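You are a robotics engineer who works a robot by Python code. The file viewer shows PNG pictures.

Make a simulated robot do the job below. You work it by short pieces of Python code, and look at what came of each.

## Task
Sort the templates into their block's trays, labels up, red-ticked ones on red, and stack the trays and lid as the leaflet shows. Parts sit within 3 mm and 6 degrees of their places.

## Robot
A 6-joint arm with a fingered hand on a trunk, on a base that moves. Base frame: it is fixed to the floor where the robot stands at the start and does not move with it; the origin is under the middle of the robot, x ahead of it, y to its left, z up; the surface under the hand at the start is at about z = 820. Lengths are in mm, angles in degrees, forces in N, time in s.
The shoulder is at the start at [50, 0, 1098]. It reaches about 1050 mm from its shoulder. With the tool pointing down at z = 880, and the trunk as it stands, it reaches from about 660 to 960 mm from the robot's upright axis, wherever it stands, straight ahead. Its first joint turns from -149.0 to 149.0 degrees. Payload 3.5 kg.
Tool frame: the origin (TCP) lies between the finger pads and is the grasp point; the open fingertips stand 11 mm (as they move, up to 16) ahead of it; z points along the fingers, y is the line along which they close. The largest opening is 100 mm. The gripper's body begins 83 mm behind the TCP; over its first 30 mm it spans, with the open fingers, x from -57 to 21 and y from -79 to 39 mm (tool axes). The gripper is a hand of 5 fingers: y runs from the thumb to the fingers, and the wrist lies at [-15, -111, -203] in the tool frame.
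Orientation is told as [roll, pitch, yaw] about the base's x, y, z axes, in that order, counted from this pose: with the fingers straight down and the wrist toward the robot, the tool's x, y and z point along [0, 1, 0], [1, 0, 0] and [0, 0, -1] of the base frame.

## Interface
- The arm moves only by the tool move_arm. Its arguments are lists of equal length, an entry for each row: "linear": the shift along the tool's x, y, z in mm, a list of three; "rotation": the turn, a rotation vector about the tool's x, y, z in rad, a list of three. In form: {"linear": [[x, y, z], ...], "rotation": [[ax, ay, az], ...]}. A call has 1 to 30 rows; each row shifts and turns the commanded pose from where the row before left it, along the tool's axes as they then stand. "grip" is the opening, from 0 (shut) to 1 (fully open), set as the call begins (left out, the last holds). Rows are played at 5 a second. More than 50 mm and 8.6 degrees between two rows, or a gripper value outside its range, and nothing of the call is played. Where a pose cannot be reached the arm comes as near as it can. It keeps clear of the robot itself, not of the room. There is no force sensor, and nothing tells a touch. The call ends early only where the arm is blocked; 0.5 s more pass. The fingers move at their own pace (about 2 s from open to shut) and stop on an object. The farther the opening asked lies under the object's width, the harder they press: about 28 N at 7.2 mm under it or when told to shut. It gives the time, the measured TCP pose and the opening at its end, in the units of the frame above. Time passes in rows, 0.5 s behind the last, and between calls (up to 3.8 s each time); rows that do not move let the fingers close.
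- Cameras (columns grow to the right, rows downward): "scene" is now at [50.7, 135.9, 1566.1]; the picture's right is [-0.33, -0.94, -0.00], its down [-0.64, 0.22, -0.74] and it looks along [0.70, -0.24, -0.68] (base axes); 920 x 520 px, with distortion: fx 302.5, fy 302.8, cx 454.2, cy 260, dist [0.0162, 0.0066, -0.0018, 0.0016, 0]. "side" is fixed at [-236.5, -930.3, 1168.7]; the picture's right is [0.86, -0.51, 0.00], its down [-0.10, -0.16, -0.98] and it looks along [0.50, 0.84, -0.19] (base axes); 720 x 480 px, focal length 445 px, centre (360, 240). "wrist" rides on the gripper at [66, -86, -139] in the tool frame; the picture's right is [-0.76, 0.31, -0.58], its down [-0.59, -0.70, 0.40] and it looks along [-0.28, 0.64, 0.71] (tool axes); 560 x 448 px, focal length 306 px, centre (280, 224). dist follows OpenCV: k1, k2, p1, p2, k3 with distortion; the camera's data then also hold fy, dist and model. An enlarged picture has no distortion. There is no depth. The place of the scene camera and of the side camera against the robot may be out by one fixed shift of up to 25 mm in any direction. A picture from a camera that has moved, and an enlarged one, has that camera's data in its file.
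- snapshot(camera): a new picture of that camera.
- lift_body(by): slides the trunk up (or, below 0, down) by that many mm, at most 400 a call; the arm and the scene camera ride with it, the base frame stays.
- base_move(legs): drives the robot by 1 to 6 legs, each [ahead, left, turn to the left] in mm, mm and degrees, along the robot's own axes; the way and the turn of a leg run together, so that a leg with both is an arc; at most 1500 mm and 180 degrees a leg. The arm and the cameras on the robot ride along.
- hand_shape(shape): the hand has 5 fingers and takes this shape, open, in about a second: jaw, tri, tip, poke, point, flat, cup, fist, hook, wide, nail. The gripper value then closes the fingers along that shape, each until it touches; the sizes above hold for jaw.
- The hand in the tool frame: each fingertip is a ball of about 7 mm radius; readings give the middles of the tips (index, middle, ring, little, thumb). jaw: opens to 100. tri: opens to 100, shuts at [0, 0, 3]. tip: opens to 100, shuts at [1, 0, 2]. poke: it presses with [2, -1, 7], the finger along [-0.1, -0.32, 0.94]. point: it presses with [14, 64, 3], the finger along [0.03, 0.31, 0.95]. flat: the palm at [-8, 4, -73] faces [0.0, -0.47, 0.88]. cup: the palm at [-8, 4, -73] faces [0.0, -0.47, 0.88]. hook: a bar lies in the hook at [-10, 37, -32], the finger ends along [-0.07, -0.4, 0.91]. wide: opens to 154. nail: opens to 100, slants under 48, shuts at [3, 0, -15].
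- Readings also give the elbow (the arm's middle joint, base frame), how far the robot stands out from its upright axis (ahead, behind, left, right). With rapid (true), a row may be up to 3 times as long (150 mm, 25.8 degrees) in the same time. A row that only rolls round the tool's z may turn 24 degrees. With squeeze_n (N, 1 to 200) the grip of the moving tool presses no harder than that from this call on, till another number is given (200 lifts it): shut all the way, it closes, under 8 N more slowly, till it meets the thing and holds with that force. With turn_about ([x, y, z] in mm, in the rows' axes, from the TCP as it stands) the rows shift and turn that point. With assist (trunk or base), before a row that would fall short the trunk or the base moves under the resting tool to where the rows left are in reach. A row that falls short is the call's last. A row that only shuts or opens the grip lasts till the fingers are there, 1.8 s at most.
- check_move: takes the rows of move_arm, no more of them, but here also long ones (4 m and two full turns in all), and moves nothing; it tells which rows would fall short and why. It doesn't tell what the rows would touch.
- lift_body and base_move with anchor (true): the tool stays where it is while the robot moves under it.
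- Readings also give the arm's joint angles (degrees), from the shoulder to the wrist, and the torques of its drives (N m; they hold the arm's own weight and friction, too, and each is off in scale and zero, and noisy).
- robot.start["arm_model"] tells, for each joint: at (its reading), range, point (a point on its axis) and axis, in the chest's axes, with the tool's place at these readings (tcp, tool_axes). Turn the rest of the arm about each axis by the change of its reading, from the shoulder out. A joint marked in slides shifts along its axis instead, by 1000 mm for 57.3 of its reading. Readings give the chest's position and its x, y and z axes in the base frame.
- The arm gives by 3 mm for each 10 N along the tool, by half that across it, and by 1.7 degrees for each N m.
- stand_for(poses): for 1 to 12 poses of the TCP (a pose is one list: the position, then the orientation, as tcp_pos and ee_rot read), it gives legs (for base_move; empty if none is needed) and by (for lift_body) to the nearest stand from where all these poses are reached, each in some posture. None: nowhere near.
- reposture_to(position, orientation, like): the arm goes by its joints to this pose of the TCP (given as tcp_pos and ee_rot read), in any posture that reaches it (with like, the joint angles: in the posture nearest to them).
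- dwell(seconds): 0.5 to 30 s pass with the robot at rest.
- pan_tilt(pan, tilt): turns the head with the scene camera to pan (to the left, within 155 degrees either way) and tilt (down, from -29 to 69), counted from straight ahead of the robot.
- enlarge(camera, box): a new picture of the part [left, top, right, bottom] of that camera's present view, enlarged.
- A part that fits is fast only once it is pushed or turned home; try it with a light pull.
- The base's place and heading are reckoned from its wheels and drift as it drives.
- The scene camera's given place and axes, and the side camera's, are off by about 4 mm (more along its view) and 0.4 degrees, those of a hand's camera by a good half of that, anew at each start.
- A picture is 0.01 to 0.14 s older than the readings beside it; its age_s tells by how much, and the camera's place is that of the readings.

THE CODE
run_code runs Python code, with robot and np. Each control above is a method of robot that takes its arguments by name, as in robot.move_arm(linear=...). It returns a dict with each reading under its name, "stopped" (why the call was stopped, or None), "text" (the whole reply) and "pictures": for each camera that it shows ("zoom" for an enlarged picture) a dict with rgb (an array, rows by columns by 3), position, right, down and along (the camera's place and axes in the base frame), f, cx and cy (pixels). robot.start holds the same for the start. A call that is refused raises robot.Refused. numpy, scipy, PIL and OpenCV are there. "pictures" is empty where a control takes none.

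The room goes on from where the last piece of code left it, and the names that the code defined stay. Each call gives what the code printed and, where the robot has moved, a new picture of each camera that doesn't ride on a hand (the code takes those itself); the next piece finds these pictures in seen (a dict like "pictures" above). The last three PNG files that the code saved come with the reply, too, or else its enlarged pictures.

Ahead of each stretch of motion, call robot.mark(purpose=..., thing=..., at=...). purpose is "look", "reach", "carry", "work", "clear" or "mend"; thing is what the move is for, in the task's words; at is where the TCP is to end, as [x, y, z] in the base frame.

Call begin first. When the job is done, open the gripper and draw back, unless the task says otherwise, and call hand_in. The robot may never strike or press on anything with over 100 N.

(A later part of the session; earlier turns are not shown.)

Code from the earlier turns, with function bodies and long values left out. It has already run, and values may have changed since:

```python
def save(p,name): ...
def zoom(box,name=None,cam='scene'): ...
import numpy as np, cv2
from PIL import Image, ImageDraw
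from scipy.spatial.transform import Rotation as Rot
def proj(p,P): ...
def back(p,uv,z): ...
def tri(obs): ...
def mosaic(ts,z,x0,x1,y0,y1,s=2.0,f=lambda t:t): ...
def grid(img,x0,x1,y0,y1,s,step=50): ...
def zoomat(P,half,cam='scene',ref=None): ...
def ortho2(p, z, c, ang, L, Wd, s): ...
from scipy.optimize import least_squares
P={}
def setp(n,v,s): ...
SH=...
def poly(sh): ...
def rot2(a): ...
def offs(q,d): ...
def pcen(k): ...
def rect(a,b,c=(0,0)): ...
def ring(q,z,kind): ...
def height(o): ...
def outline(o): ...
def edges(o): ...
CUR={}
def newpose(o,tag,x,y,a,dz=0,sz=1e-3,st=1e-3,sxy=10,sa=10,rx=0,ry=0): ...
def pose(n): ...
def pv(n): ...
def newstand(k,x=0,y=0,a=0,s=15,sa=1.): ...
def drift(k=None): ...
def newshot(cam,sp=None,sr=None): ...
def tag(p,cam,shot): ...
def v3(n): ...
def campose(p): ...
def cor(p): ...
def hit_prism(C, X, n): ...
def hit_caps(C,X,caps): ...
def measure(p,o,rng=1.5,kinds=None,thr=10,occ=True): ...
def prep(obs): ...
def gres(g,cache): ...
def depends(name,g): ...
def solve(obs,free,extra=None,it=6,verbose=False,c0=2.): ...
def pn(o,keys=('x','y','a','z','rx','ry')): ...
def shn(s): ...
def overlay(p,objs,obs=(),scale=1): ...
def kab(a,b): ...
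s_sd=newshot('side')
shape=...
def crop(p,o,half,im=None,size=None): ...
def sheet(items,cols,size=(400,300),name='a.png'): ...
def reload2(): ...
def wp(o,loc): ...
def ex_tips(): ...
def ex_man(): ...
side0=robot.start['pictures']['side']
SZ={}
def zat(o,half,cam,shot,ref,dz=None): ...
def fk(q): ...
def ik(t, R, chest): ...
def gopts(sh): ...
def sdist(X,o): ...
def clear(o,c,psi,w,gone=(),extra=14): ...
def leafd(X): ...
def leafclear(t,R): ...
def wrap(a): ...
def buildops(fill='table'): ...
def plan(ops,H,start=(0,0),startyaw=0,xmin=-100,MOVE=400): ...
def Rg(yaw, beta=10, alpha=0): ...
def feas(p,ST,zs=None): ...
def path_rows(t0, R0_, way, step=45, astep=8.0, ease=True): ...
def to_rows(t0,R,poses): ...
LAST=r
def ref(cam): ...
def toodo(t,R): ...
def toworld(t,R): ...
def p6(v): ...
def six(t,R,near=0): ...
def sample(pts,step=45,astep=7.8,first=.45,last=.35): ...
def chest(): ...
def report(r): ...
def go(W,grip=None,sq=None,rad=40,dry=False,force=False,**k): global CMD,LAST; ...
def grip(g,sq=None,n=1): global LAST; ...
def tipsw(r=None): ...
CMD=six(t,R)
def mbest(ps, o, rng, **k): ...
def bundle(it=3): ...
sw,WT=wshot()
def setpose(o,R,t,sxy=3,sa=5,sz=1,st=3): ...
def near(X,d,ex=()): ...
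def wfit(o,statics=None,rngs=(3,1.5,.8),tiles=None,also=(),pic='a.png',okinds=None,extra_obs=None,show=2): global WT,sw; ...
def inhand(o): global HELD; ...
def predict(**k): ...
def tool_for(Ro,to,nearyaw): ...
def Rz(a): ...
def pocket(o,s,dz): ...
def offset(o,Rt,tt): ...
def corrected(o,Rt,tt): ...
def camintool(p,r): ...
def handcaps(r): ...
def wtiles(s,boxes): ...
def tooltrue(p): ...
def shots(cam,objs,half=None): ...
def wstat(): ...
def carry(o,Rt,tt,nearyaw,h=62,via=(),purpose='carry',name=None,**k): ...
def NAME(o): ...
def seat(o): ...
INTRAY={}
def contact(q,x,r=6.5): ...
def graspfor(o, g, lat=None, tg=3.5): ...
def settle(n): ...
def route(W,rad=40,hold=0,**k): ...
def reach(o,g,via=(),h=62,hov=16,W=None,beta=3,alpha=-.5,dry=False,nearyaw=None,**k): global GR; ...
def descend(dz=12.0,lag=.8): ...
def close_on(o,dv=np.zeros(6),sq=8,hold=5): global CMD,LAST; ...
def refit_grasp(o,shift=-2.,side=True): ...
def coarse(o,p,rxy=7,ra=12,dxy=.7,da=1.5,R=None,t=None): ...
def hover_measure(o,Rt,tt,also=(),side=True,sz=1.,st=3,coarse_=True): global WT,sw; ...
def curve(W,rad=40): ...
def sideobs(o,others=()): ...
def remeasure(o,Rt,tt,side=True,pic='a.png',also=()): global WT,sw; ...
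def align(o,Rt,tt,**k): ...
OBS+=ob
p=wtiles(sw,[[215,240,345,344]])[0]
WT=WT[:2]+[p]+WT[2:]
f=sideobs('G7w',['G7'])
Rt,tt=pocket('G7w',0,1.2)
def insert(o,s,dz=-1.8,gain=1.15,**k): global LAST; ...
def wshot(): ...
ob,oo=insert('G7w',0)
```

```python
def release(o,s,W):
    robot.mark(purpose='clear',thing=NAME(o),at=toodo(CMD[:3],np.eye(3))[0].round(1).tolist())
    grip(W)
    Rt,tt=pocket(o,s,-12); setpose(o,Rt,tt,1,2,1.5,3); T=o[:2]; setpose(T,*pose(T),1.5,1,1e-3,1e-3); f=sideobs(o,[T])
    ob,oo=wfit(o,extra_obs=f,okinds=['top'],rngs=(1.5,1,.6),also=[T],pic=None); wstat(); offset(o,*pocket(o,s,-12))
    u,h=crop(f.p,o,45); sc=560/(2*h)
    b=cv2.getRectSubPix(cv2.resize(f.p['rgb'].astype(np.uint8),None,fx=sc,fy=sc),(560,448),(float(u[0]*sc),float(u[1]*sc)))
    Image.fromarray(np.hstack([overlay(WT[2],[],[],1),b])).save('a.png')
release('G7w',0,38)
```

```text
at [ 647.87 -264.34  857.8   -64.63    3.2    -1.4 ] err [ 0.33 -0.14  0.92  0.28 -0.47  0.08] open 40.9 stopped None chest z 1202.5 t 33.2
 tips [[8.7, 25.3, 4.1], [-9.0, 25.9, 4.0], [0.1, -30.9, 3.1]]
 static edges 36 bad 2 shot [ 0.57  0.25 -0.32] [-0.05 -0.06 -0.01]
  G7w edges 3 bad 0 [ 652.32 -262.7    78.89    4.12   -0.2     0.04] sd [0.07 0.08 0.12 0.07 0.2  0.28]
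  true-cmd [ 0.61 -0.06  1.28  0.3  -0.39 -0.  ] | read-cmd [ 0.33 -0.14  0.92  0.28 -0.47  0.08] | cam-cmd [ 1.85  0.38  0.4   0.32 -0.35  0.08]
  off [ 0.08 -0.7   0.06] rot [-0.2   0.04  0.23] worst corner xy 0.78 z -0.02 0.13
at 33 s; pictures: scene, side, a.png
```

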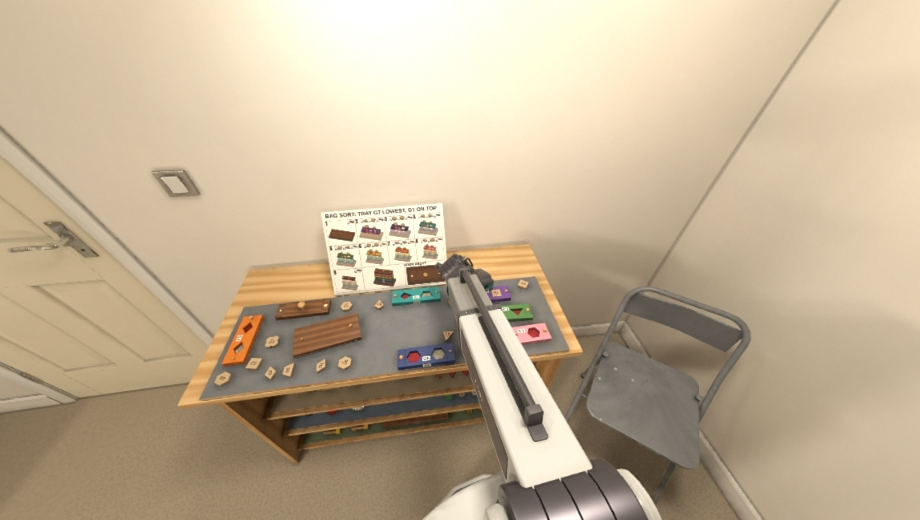

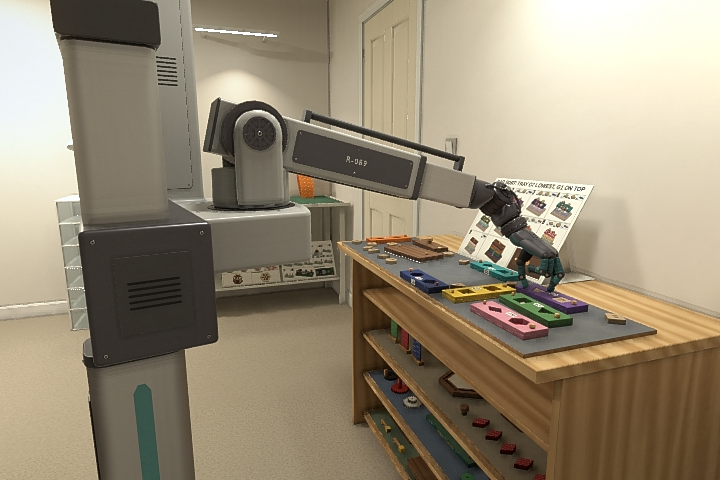

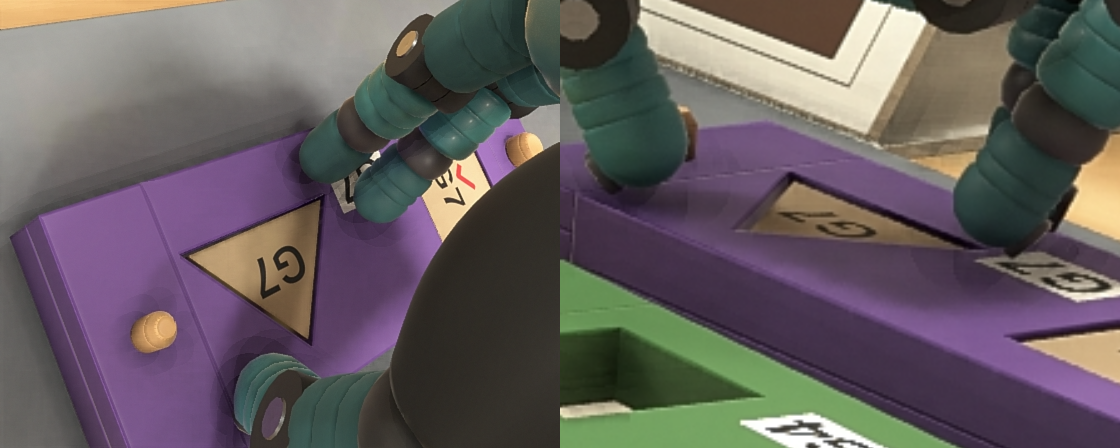

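```python
seat('G7w')
ss,Zs1=shots('scene',['G6','G5','base','G2','lid','G6r','G1r','G3r'])
os_=[m for k in Zs1 if k!='_' for m in measure(Zs1[k],k,2.5)]; solve(os_,shn(ss))
os_=[m for k in Zs1 if k!='_' for m in measure(Zs1[k],k,1)]; solve(os_,shn(ss),verbose=True); print(v3(ss+'.p'),v3(ss+'.r'))
def pegview(p,o,u,rad,size=260,half=13):
    R,t=pose(o); q=cor(p); h=height(o); c=R@[u,0,h+4]+t; uv=proj(q,c)[0]; sc=size/(2*half*q['f']/((c-q['position'])@q['along']))
    M=np.array([[sc,0,size/2-sc*uv[0]+sc/2-.5],[0,sc,size/2-sc*uv[1]+sc/2-.5]]); im=cv2.warpAffine(p['rgb'].astype(np.uint8),M,(size,size),flags=cv2.INTER_CUBIC)
    a=np.linspace(0,2*np.pi,40)
    for z,rr in ((0,rad),(6,rad),(9,rad-1.7)):
        X=np.c_[u+rr*np.cos(a),rr*np.sin(a),np.full(40,h+z)]@R.T+t; U=(proj(q,X)-uv)*sc+size/2-.5
        for x in U[::2]: cv2.circle(im,tuple(np.round(x).astype(int).tolist()),1,(0,255,255),-1)
    return im
rows=[]
for ps in ({'base':Zs1['base'],'G6':Zs1['G6']},{'base':SZ['base'],'G6':SZ['G6']}):
    rows.append(np.hstack([pegview(ps[o],o,u,rad) for o in ps for u,rad in ((-73,5.5),(73,3.75))]))
Image.fromarray(np.vstack(rows)).save('a.png'); print(pv('base'),P['bh'],P['bL'],P['bW'])
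```

```text
edges 101 median 0.22 out 0.0
[-0.25 -0.26 -0.12] [ 0.02 -0.01 -0.01]
[659.55 245.42  90.02   0.     0.     0.  ] 18.64523544049103 199.21141932808467 99.63283892392329
at 33 s; pictures: a.png
```

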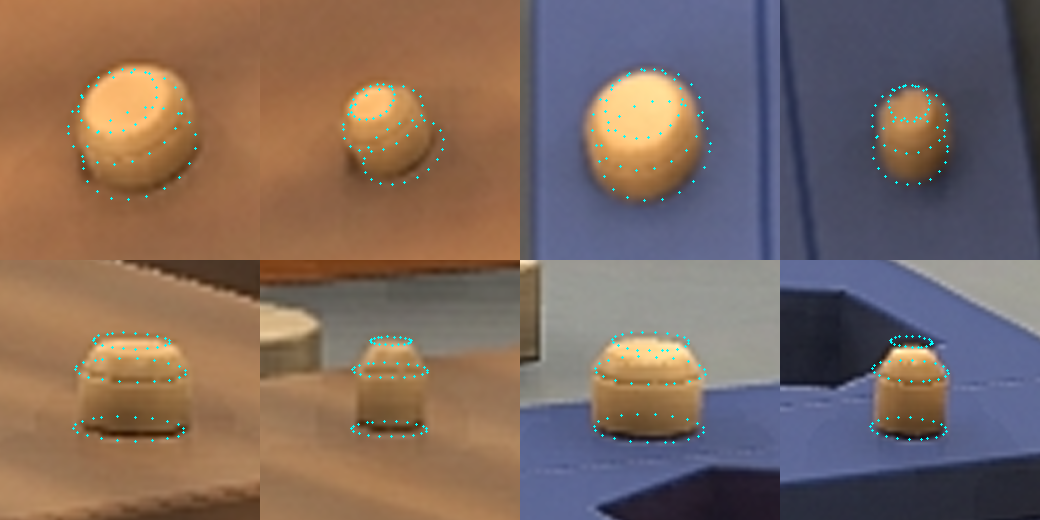

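```python
def graspfor(o,g,lat=None,tg=3.5,fg=9.5):
    if o not in SH:
        w=P['W']; yt=-w/2-8; yf=w/2+8; W=(yf+fg)-(yt-tg)-15.5; y0=yt-tg+W/2+8.4; x,y,a=pv(o)[:3]
        return np.array([x,y])+rot2(a+g)@[y0,lat or 0],wrap(a+g),W
    gs=gopts(SH[o]); g0,c,w,nm=min(gs,key=lambda e:abs(wrap(e[0]-g)))
    ey=rot2(g0)@[1,0]; ex=rot2(g0)@[0,1]; q=poly(SH[o]); Q=np.c_[q@ex,q@ey]; x0=c@ex
    if nm=='nest': x0=min(x0+np.arange(-4,4,.1),key=lambda x:abs(contact(Q,x+9)-contact(Q,x-9)))
    if lat is not None: x0=lat
    yt=-contact(Q*[1,-1],x0,8); yf=max(contact(Q,x0+9,8),contact(Q,x0-9,8))
    W=(yf+fg)-(yt-tg)-15.5; y0=yt-tg+W/2+8.4
    x,y,a=pv(o)[:3]; return np.array([x,y])+rot2(a)@(ex*x0+ey*y0),wrap(a+g0),W
ERR=np.array([1.,.5,0,.1,-.1,0])
reach('G7',270,h=50,hov=22,beta=6,alpha=0,tg=4,fg=7)
setpose('G7',*pose('G7'),1,1,1e-3,1e-3); f=sideobs('G7'); ob,oo=wfit('G7',extra_obs=f); wstat(); print(LAST['fingertips'])
```

```text
grasp [ 645.58 -298.57] -11.333310232370764 opening 69.5
10 rows r 565..604 j6 -64..-39 j7 -8..71 leaflet 123
 at [ 644.1  -297.24  861.2   -11.53    6.     -0.1 ] err [-0.48  1.83 -1.16 -0.1  -0.1  -0.1 ] open 70.2 stopped None chest z 1202.5 t 36.4
 static edges 19 bad 1 shot [-0.68 -0.05  0.39] [ 0.04 -0.08  0.02]
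  G7 edges 12 bad 3 [ 643.57 -298.06   78.54    0.      0.      0.  ] sd [0.05 0.05 0.06 0.   0.   0.  ]
  true-cmd [-0.07  2.36 -1.97 -0.15  0.   -0.12] | read-cmd [-0.48  1.83 -1.16 -0.1  -0.1  -0.1 ] | cam-cmd [ 0.21  2.67 -1.68 -0.12 -0.06 -0.12]
[[9.2, 41.8, 3.8], [-9.1, 41.5, 3.0], [-23.0, -16.2, -40.8], [-32.1, -15.9, -48.3], [0.4, -41.7, 3.6]]
at 36 s; pictures: scene, side, a.png
```

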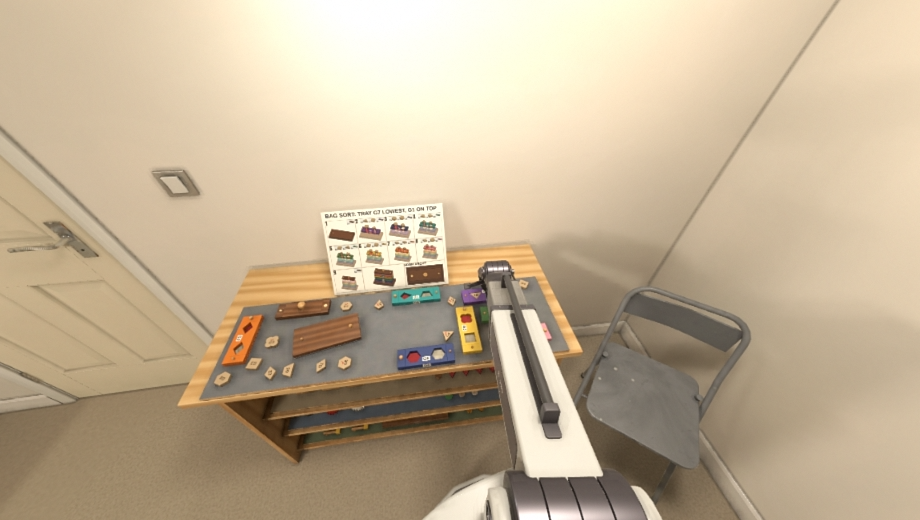

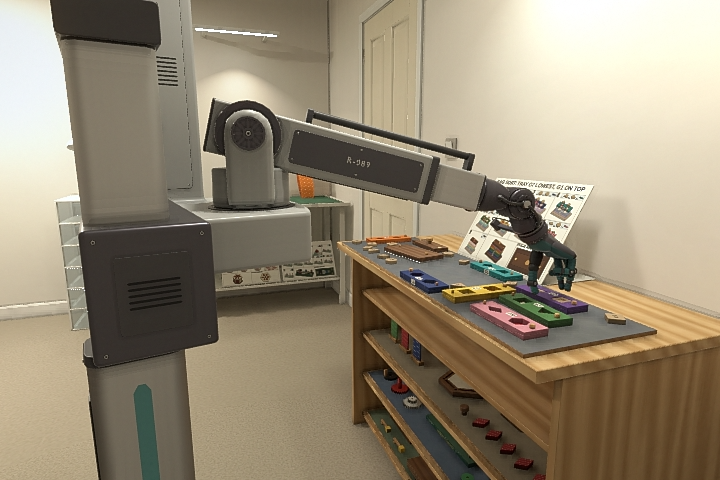

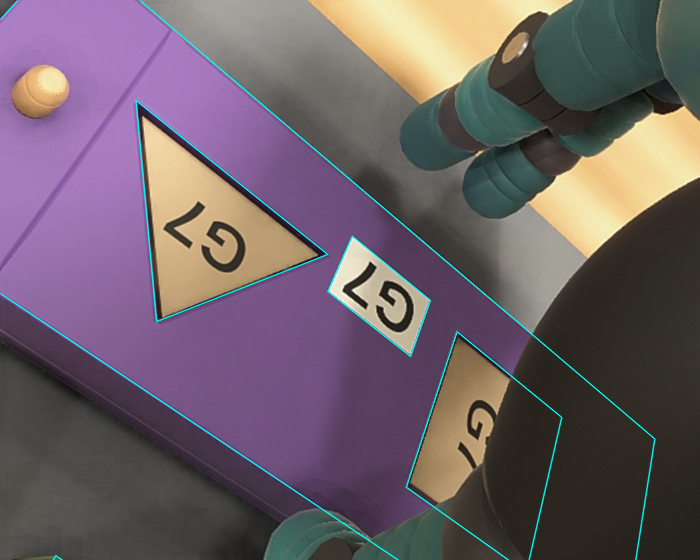

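```python
lib2=open('lib2.py').read()
lib2=lib2.replace("if kind=='lab':\n","if kind=='lab' or (kind[:2]=='pk' and o+kind[2] in INTRAY):\n").replace("gr=gr*(df.sum(2)*np.sign(uo@nr)<0)","gr=gr*(df.sum(2)*np.sign(uo@nr)*(1 if kind=='lab' else -1)<0)")
open('lib2.py','w').write(lib2); reload2()
f=sideobs('G7'); ob,oo=wfit('G7',tiles=WT,extra_obs=f,pic=None)
GR=('G7',270,dict(tg=4,fg=7),3,0)
ob=descend(14.5,.8)
grip(0,12); 
ob,oo=refit_grasp('G7',-1.)
```

```text
static edges 19 bad 1 shot [-0.75 -0.08  0.38] [ 0.04 -0.1   0.03]
  G7 edges 13 bad 0 [ 643.6  -298.07   78.6     0.      0.      0.  ] sd [0.04 0.05 0.05 0.   0.   0.  ]
step [  1.18  -1.81 -18.34   0.18  -3.12   0.13]
3 rows r 573..580 j6 -38..-38 j7 -11..-9 leaflet 122
 at [ 646.61 -300.54  845.4   -11.13    3.      0.1 ] err [ 0.85  0.35  1.38  0.12  0.02 -0.03] open 70.2 stopped None chest z 1202.5 t 37.6
 static edges 31 bad 1 shot [-1.13  0.23 -0.6 ] [-0.04 -0.1  -0.02]
  true-cmd [ 0.28  1.19  0.54  0.08  0.1  -0.15] | read-cmd [ 0.85  0.35  1.38  0.12  0.02 -0.03] | cam-cmd [ 0.84  0.34  0.01  0.09  0.09 -0.07]
  to grasp [ 0.33 -1.2 ] height 16.2
 at [ 646.31 -300.44  845.7   -11.13    3.      0.1 ] err [ 0.55  0.45  1.68  0.12  0.02 -0.03] open 49.7 stopped None chest z 1202.5 t 39.1
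 tips [[8.9, 27.9, 3.7], [-8.9, 29.4, 4.5], [-0.2, -40.9, 4.3]]
 static edges 17 bad 0 shot [-1.26  0.15 -0.54] [-0.   -0.12 -0.03]
  G7 edges 13 bad 0 [ 641.45 -297.57   78.86   -0.03    0.04   -0.06] sd [0.05 0.05 0.07 0.04 0.04 0.08]
  true-cmd [ 0.02  1.27  0.78  0.03  0.12 -0.12] | read-cmd [ 0.55  0.45  1.68  0.12  0.02 -0.03] | cam-cmd [ 0.62  0.31  0.37  0.07  0.09 -0.04]
  in hand [ 2.06 -4.64 16.39]
at 39 s; pictures: scene, side, a.png
```

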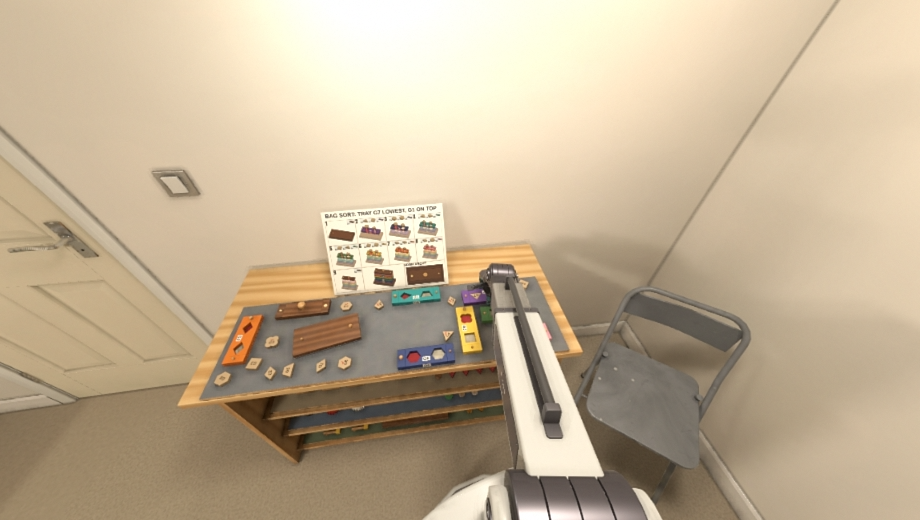

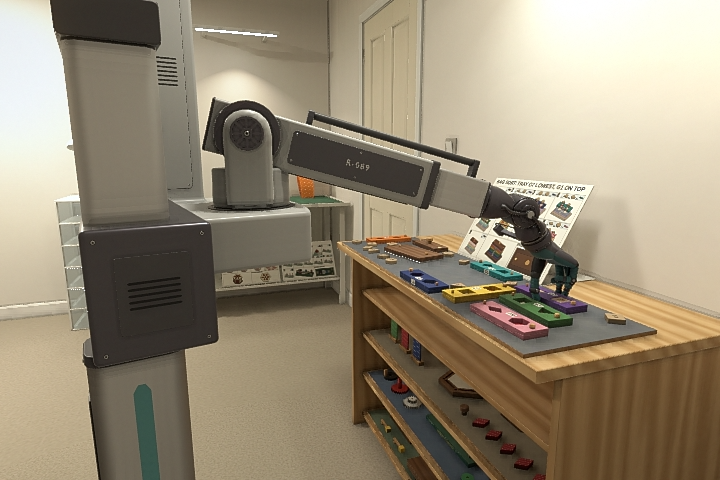

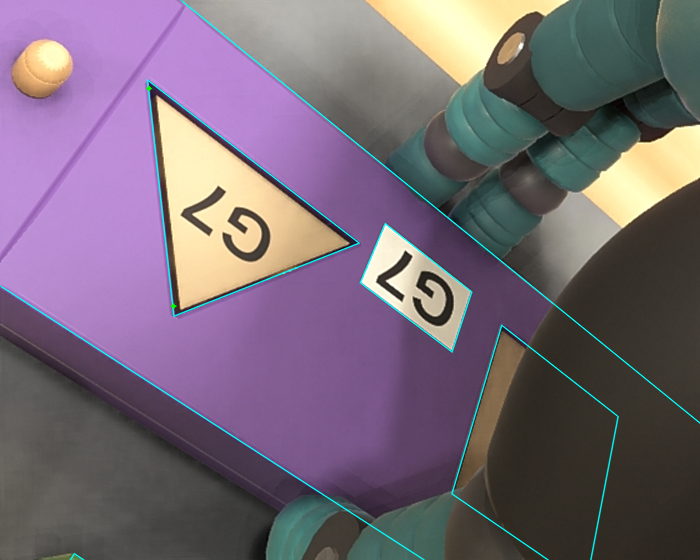

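```python
def ontop(under,dz):
    R,t=pose(under); R=Rz(pv(under)[2]); return R,t+[0,0,height(under)+dz]
def descend(dz=14.,ez=.5):
    o,g,k,beta,alpha=GR; c,yaw,W=graspfor(o,g,**k); cur=six(*tooltrue(WT[0]),CMD[3])
    v=CMD+np.r_[c,0,cur[3]+wrap(yaw-cur[3]),beta,alpha]-cur; v[2]=P['z0']+dz-ez; print('step',v-CMD)
    go([v],step=20,hold=1); ob,oo=wfit(None,statics=near(CMD,260),pic=None); wstat()
    cur=six(*tooltrue(WT[0]),CMD[3]); print('  to grasp',cur[:2]-c,'height',round(cur[2]-P['z0'],2)); return ob
ERR=np.array([.7,.7,-1,.05,.1,-.05])
Rt,tt=ontop('base',15)
carry('G7',Rt,tt,0,h=70,hold=1); print(LAST['fingertips'])
ob,oo=hover_measure('G7',Rt,tt)
Image.fromarray(np.hstack([overlay(p,list(CUR),ob+oo) for p in WT[:2]])).save('a.png')
```

```text
16 rows r 539..652 j6 -53..-40 j7 -11..43 leaflet 96
 at [660.99 241.08 878.6    0.17   3.3   -0.1 ] err [-2.51 -2.48 -0.87  0.27  0.25 -0.21] open 0.1 stopped None chest z 1201.3 t 43.0
[[8.7, 4.7, 1.3], [-9.0, 4.0, 3.5], [-23.6, -16.5, -40.0], [-32.5, -15.9, -49.5], [0.5, -7.6, 2.9]]
 static edges 23 bad 1 shot [-0.11 -0.48 -0.56] [-0.05 -0.02 -0.11]
 static edges 22 bad 1 shot [-0.21 -0.37 -0.5 ] [-0.08 -0.04 -0.08]
  G7 edges 2 bad 0 [655.18 244.57  93.    34.76  -0.7    7.31] sd [0.55 1.99 0.55 0.72 0.5  0.3 ]
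  true-cmd [-2.75 -0.26 -0.75  0.22  0.23 -0.35] | read-cmd [-2.51 -2.48 -0.87  0.27  0.25 -0.21] | cam-cmd [-3.18  0.72 -1.52  0.21  0.31 -0.27]
  off [-4.37 -0.85  1.11] rot [-0.51  7.33  2.97] worst corner xy 9.11 z -3.07 5.29
  in hand [ 2.17 -5.64 15.49]
at 43 s; pictures: scene, side, b.png, a.png
```

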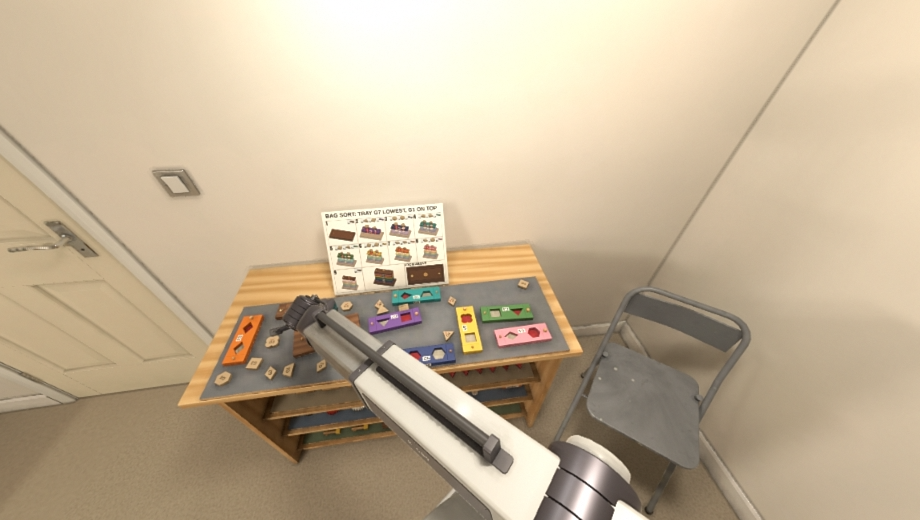

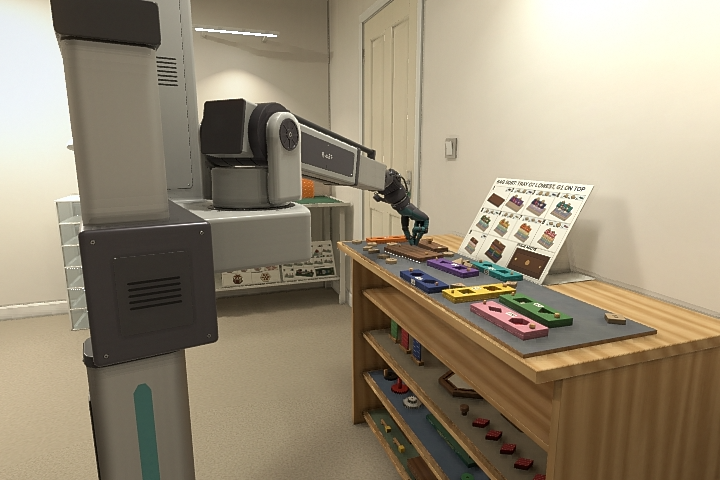

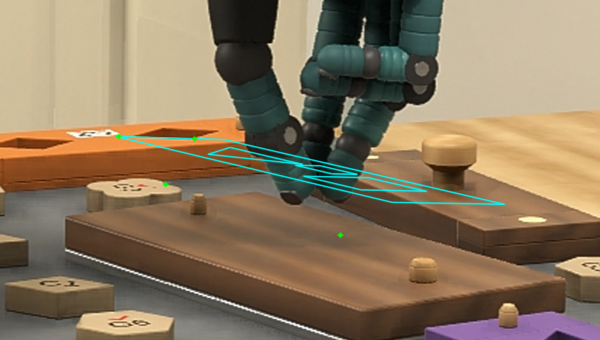

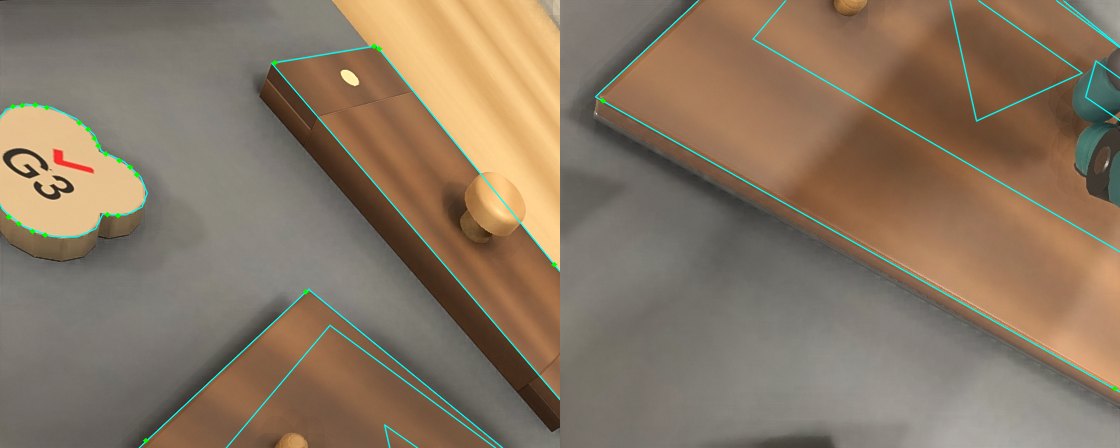

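```python
za=zoom([350,280,450,345],'a.png'); zb=zoom([410,235,520,295],'b.png','side'); zc=zoom([330,270,570,380],'c.png')
```

```text
at 43 s; pictures: a.png, b.png, c.png
```

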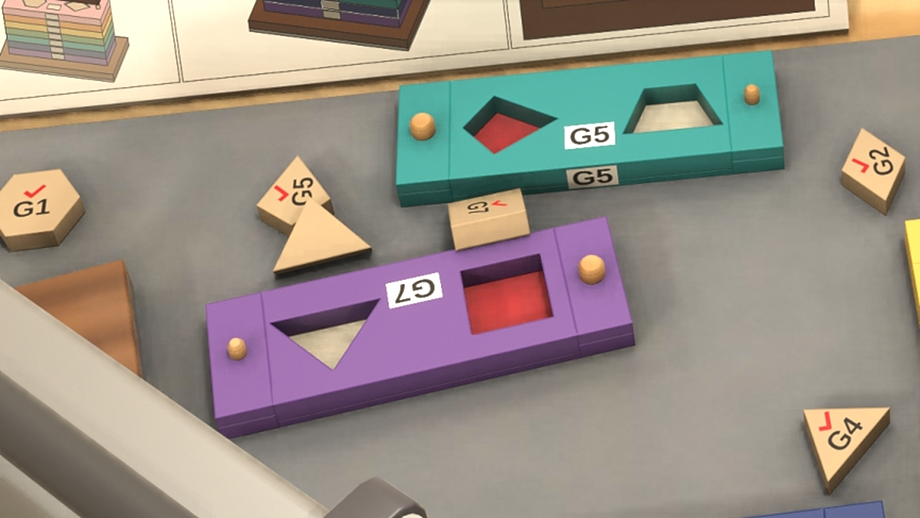

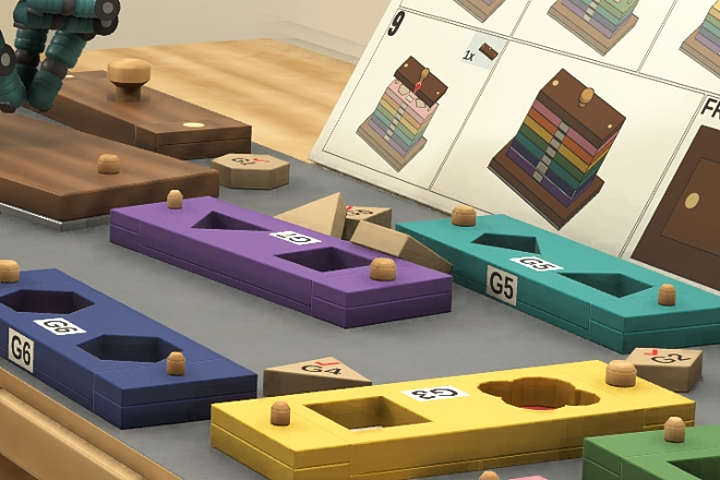

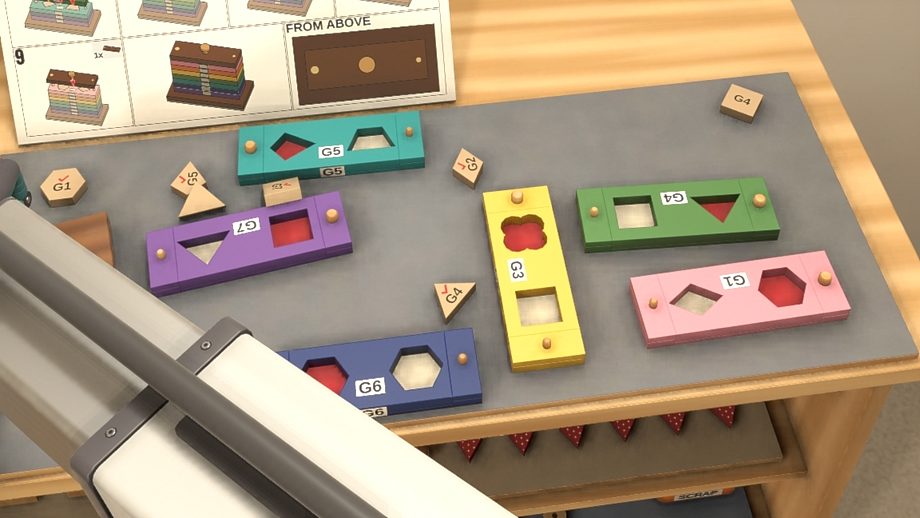

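```python
INTRAY.clear()
ss,Zs1=shots('scene',['G5','G4','G3','G1','G2','G1r','G2r','G4r','G4w','G5r'])
os_=[m for k in ['G4','G3','G1','G2','G1r','G2r','G4r','G4w'] for m in measure(Zs1[k],k,2.5)]; solve(os_,shn(ss))
os_=[m for k in ['G4','G3','G1','G2','G1r','G2r','G4r','G4w'] for m in measure(Zs1[k],k,1)]; solve(os_,shn(ss),verbose=True)
za=tag(za,'scene',ss); zb=tag(zb,'side',s_sd)
w=back(cor(za),[(606,218),(635,325),(216,418),(207,305)],P['z0']+16)[:,:2]; c=kab(rect(85,29)[[0,3,2,1]],w); print(c)
setpose('G7',Rz(c[1]),np.r_[c[0],P['z0']],3,3,1e-3,1e-3)
sq=[tri([(cor(za),a),(cor(zb),b)]) for a,b in [((529,213),(393,239)),((452,226),(358,222))]]; print(sq)
tr=[tri([(cor(za),a),(cor(zb),b)]) for a,b in [((308,196),(339,192))]]; print(tr)
p1=tag(zoom([370,292,420,322]),'scene',ss); p2=tag(zoom([448,255,488,281]),'side',s_sd) if False else tag(zoom([448,255,488,281],None,'side'),'side',s_sd)
save(p1,'a.png'); save(p2,'b.png')
```

```text
edges 110 median 0.25 out 0.0
(array([641.11,  32.39]), np.float64(86.2326385889042), np.float64(0.8065113347081763))
[(array([666.02, -20.4 , 855.34]), array([2.94, 2.94])), (array([673.06,  10.95, 854.44]), array([0.95, 0.95]))]
[(array([712.75,  65.83, 852.04]), array([0.09, 0.09]))]
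at 43 s; pictures: a.png, b.png
```

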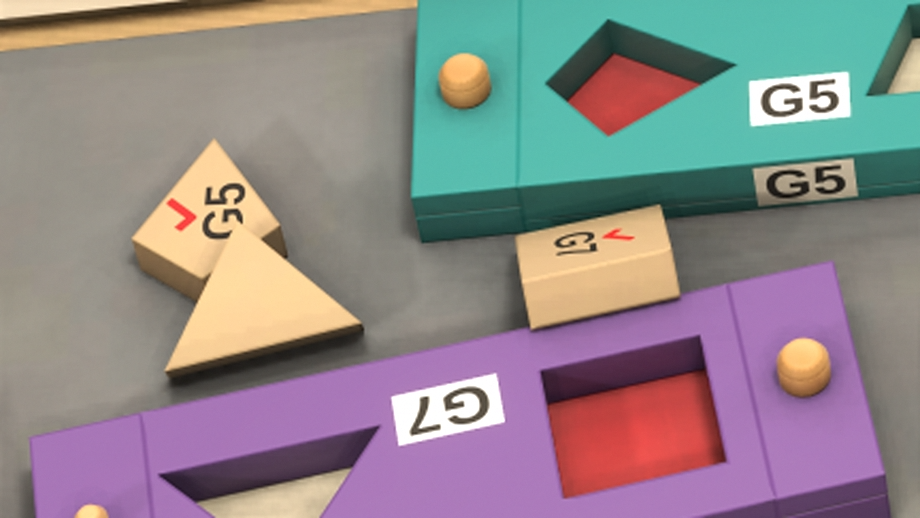

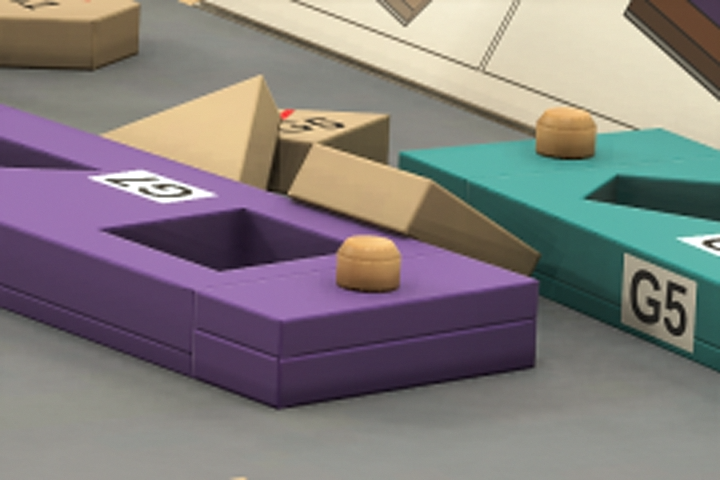

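```python
def fitpts(o,items,R,t):
    def res(x):
        Rr=Rot.from_rotvec(x[:3]).as_matrix()@R
        return np.concatenate([proj(cor(p),Rr@np.array(l,float)+t+x[3:])[0]-u for p,l,u in items])
    s=least_squares(res,np.zeros(6)); print(o,'px',np.abs(s.fun).max().round(1)); return Rot.from_rotvec(s.x[:3]).as_matrix()@R,t+s.x[3:]
q=poly('tr'); h=P['tt']
R,t=fitpts('G7w',[(p1,(*q[2],h),(238,223)),(p1,(*q[0],h),(166,371)),(p1,(*q[1],h),(363,324)),(p2,(*q[2],h),(262,73)),(p2,(*q[2],0),(279,118))],Rz(-90),np.array([695,60,835.]))
setpose('G7w',R,t,2,4,2,4)
a=16
R,t=fitpts('G7r',[(p1,(-a,-a,h),(521,275)),(p1,(a,-a,h),(671,247)),(p1,(a,a,h),(662,206)),(p1,(-a,a,h),(516,237)),(p1,(-a,-a,0),(531,328)),(p1,(a,-a,0),(680,296)),(p2,(-a,-a,h),(315,145)),(p2,(a,-a,h),(430,179)),(p2,(a,a,h),(541,257)),(p2,(a,-a,0),(405,227))],Rz(-90),np.array([685,-5,838.]))
setpose('G7r',R,t,2,4,2,4)
old={k:pv(k) for k in ('G5','G5r')}
for k in old: setpose(k,*pose(k),3,4,1e-3,1e-3)
mv=['G7','G7r','G7w','G5','G5r']
for rng in (2.5,1.5,.8):
    oo=[m for k in mv for p in ((za,zb) if k not in SH else (p1,p2)) for m in measure(p,k,rng)]
    solve(oo,[f for k in mv for f in pn(k)],verbose=True)
for k in mv: print(k,pv(k),old.get(k))
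Image.fromarray(overlay(za,mv,oo)).save('a.png')
for k in ('G7r','G7w'): R,t=pose(k); Q=outline(k); print(k,np.c_[Q,np.zeros(len(Q))]@R.T+t)
m=mosaic([za,tag(zc,'scene',ss)][::-1],P['z0']+11,520,800,-150,180,3,cor); grid(m,520,800,-150,180,3,20).save('b.png')
```

```text
G7w px 1.9
G7r px 4.3
edges 91 median 0.57 out 0.01
edges 91 median 0.58 out 0.01
edges 91 median 0.6 out 0.01
G7 [641.91  32.75  86.43   0.     0.     0.  ] None
G7r [679.89  -5.46 -93.74   9.     1.94  31.76] None
G7w [702.17  65.63 -91.56   4.85  -0.84 -30.57] None
G5 [ 723.65  -60.6  -102.05    0.      0.      0.  ] [ 723.39  -60.51 -101.99    0.      0.      0.  ]
G5r [727.22  71.71 -12.67   0.     0.     0.  ] [726.76  71.62 -12.53   0.     0.     0.  ]
G7r [[667.33  11.44 845.78]
 [665.26 -20.57 845.84]
 [692.46 -22.37 828.93]
 [694.53   9.65 828.86]]
G7w [[694.68  86.94 828.44]
 [693.53  44.76 828.45]
 [718.29  65.19 842.74]]
at 43 s; pictures: a.png, b.png
```

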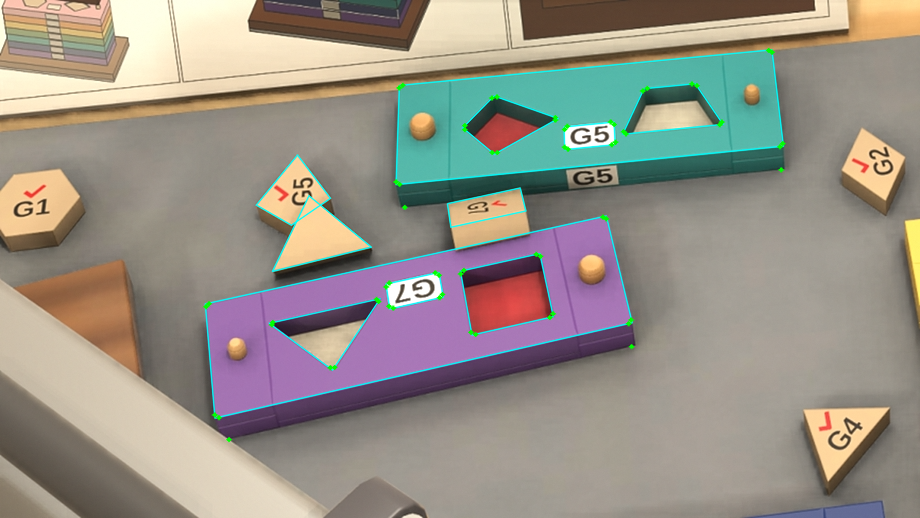

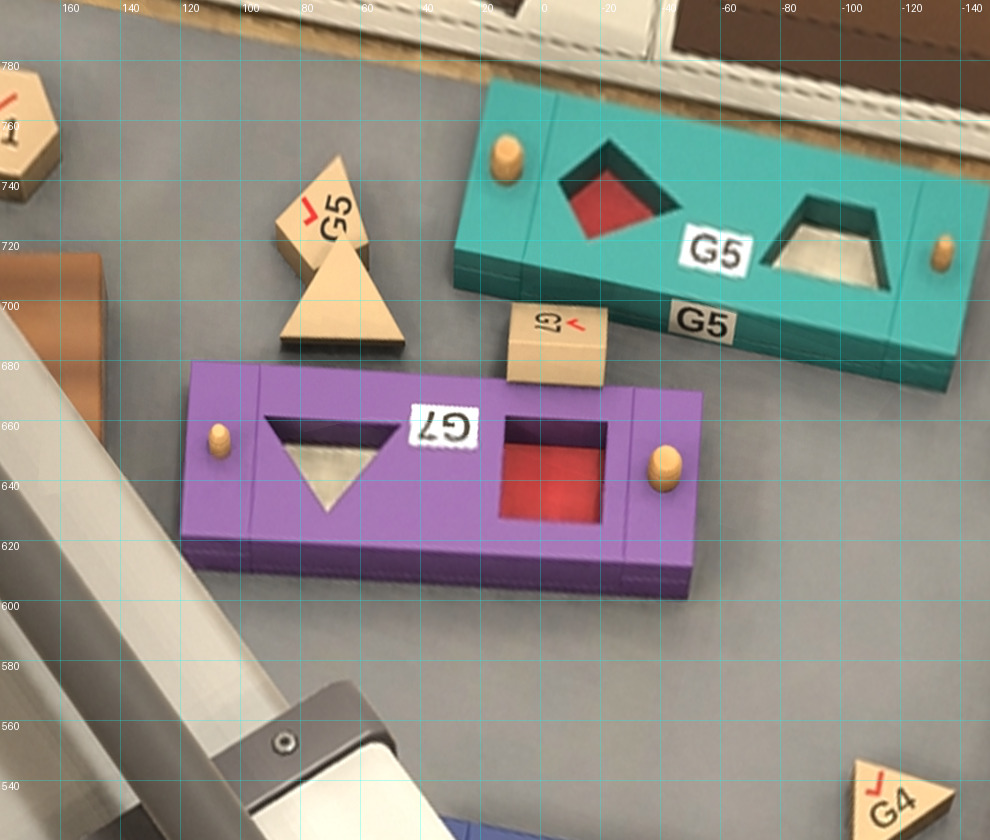

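```python
def reach(o,g,via=(),h=62,hov=16,W=None,beta=3,alpha=-.5,dry=False,nearyaw=None,purpose='reach',up=30,**k):
    global GR
    c,yaw,W0=graspfor(o,g,**k); W=W or W0; GR=(o,g,k,beta,alpha)
    if nearyaw is not None: yaw=nearyaw+wrap(yaw-nearyaw)
    zb=P['z0']+pv(o)[3]
    v=np.r_[c,zb+12.0+hov,yaw,beta,alpha]-ERR; u=CMD.copy(); u[2]=max(CMD[2]+up,P['z0']+h+13); ov=v.copy(); ov[2]=max(P['z0']+h+13,v[2]+10)
    print('grasp',c,yaw,'opening',round(W,1))
    if not dry: robot.mark(purpose=purpose,thing=NAME(o),at=toodo(np.r_[c,zb+13],np.eye(3))[0].round(1).tolist())
    return go([u]+list(via)+[ov,v],grip=W,rad=35,hold=1,dry=dry)
ERR=np.array([0,1.,-1,.1,.1,-.1])
reach('G7',270,h=52,hov=30,beta=3,alpha=0,tg=6,fg=2.5,lat=-2,purpose='mend',up=12)
setpose('G7',*pose('G7'),1,1,1e-3,1e-3); f=sideobs('G7'); ob,oo=wfit('G7',extra_obs=f); wstat(); print(LAST['fingertips'])
```

```text
grasp [640.68  30.82] -3.574980753099908 opening 67.0
7 rows r 548..641 j6 -52..-43 j7 26..41 leaflet 121
 at [638.53  28.65 868.9   -3.43   3.3    0.1 ] err [-2.15 -1.17 -2.46  0.24  0.4   0.  ] open 65.9 stopped None chest z 1201.3 t 44.9
 static edges 39 bad 0 shot [-0.56 -1.42 -0.05] [ 0.05  0.08 -0.03]
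  G7 edges 14 bad 1 [642.    32.63  86.42   0.     0.     0.  ] sd [0.05 0.06 0.05 0.   0.   0.  ]
  true-cmd [-1.65  1.28 -3.    0.21  0.31  0.01] | read-cmd [-2.15 -1.17 -2.46  0.24  0.4   0.  ] | cam-cmd [-2.48  1.01 -3.56  0.22  0.35 -0.12]
[[9.6, 39.7, 4.2], [-9.8, 39.6, 3.9], [-24.6, -17.1, -41.1], [-32.5, -15.9, -49.5], [0.0, -41.2, 2.5]]
at 45 s; pictures: scene, side, a.png
```

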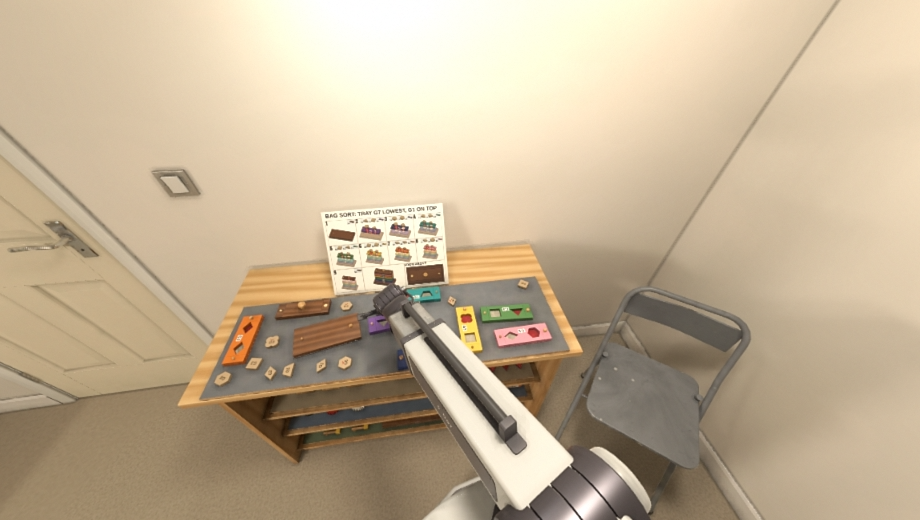

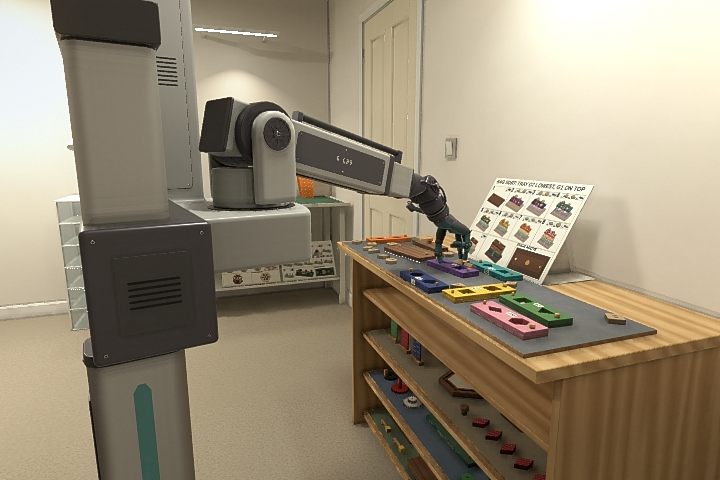

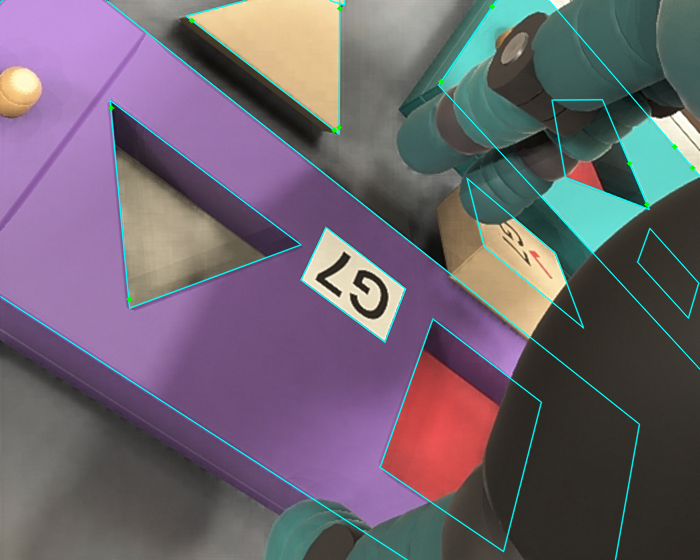

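```python
def descend(dz=14.,de=1.3):
    o,g,k,beta,alpha=GR; c,yaw,W=graspfor(o,g,**k); cur=six(*tooltrue(WT[0]),CMD[3]); zb=P['z0']+pv(o)[3]
    ez=min(cur[2]-CMD[2]+de,.7)
    v=CMD+np.r_[c,0,cur[3]+wrap(yaw-cur[3]),beta,alpha]-cur; v[2]=zb+dz-ez; print('step',v-CMD)
    go([v],step=20,hold=1); ob,oo=wfit(None,statics=near(CMD,260),pic=None); wstat()
    cur=six(*tooltrue(WT[0]),CMD[3]); print('  to grasp',cur[:2]-c,'height',round(cur[2]-zb,2)); return ob
ob=descend(13.3)
def sideview(X,half=45,name='b.png',size=(700,400)):
    q=cor(tag(side0,'side',s_sd)); uv=proj(q,X)[0]; b=np.array([uv[0]-60,uv[1]-40,uv[0]+60,uv[1]+40]); p=tag(zoom(b,None,'side'),'side',s_sd); q=cor(p)
    u=proj(q,X)[0]; sc=size[0]/(2*half*q['f']/((X-q['position'])@q['along']))
    M=np.array([[sc,0,size[0]/2-sc*u[0]],[0,sc,size[1]/2-sc*u[1]]]); im=cv2.warpAffine(p['rgb'].astype(np.uint8),M,size,flags=cv2.INTER_CUBIC)
    if name: Image.fromarray(im).save(name)
    return im
sideview(CMD[:3]+[0,0,10],70); save(WT[2],'a.png')
```

```text
step [  1.74  -0.4  -28.    -0.11  -0.21  -0.11]
3 rows r 553..559 j6 -43..-40 j7 27..28 leaflet 105
 at [641.93  28.26 842.7   -3.43   2.9   -0.1 ] err [-0.49 -1.17 -0.66  0.35  0.21 -0.09] open 65.9 stopped None chest z 1201.3 t 45.7
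 static edges 42 bad 1 shot [-0.79 -0.55 -0.35] [ 0.02 -0.04 -0.01]
  true-cmd [-0.2   0.62 -0.69  0.3   0.18 -0.09] | read-cmd [-0.49 -1.17 -0.66  0.35  0.21 -0.09] | cam-cmd [ 0.2   0.61 -0.77  0.31  0.09 -0.08]
  to grasp [ 1.45 -0.66] height 14.31
at 46 s; pictures: scene, side, b.png, a.png
```

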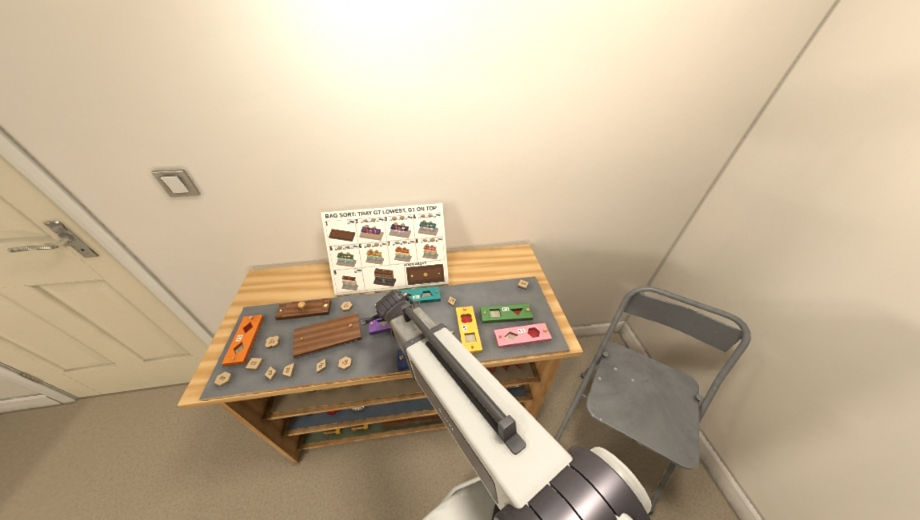

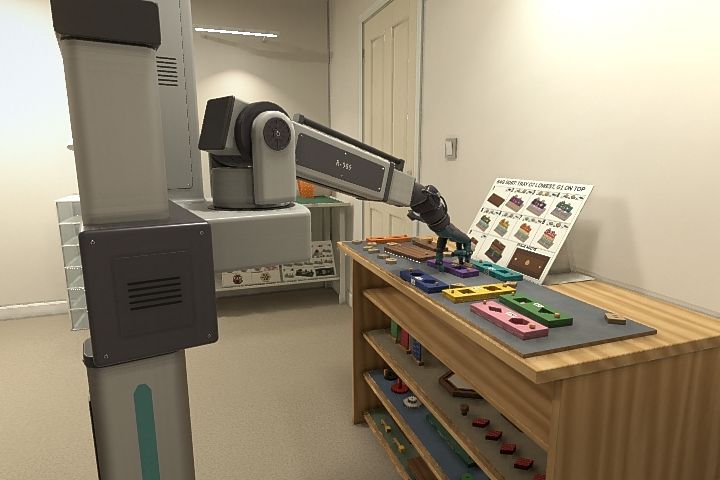

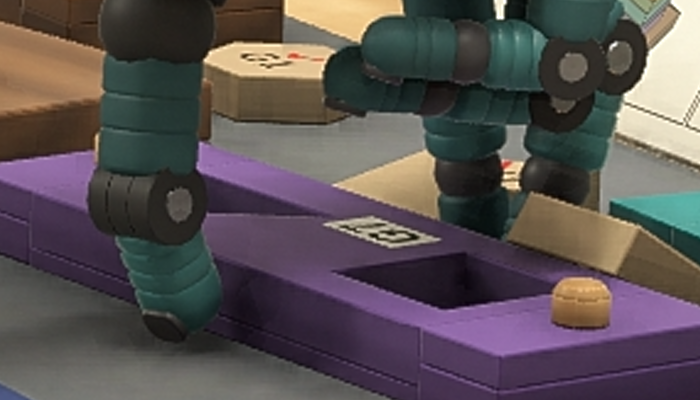

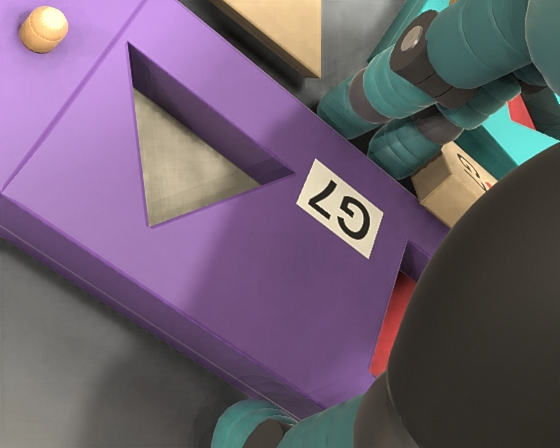

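```python
robot.mark(purpose='mend',thing='tray G7',at=toodo(CMD[:3],np.eye(3))[0].round(1).tolist())
def close_on(dv=np.zeros(6),sq=8,n=6):
    global LAST,CMD
    lin,rot=to_rows(*p6(CMD),[p6(CMD+dv)]); z=[[0,0,0]]*n
    LAST=robot.move_arm(linear=lin+z,rotation=rot+z,grip=0,squeeze_n=sq); CMD=CMD+dv; report(LAST); print(' tips',np.array(LAST['fingertips'])[[0,1,4]].tolist())
close_on(np.array([0,0,-1.2,0,0,0]),sq=200,n=7)
print(LAST['joint torques'])
ob,oo=refit_grasp('G7',-1.); sideview(CMD[:3]+[0,0,10],70)
t,R=tooltrue(WT[0]); Ro,to=pose('G7'); print((t+np.array(LAST['fingertips'])[[0,1,4]]@R.T-to)@Ro)
```

```text
at [642.33  28.66 842.5   -3.53   2.8    0.  ] err [-0.09 -0.77  0.34  0.25  0.11  0.01] open 46.7 stopped None chest z 1201.6 t 47.8
 tips [[8.8, 31.1, 3.9], [-8.9, 30.9, 3.9], [-0.4, -35.8, 4.4]]
[0.31, 14.93, 1.4, -7.54, -0.17, 0.77, -0.01]
 static edges 29 bad 1 shot [-0.86 -0.12 -0.19] [ 0.03 -0.1   0.01]
  G7 edges 14 bad 0 [640.97  32.72  86.32   0.3    0.05  -0.6 ] sd [0.07 0.06 0.07 0.04 0.04 0.09]
  true-cmd [-0.28  0.15 -0.05  0.21  0.18 -0.03] | read-cmd [-0.09 -0.77  0.34  0.25  0.11  0.01] | cam-cmd [ 0.05  0.09 -0.1   0.26  0.07 -0.01]
  in hand [ 3.73 -1.39 13.28]
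[[  5.6  -32.56   8.79]
 [-12.07 -32.4    9.71]
 [ -3.72  34.32   9.41]]
at 48 s; pictures: scene, side, a.png, b.png
```

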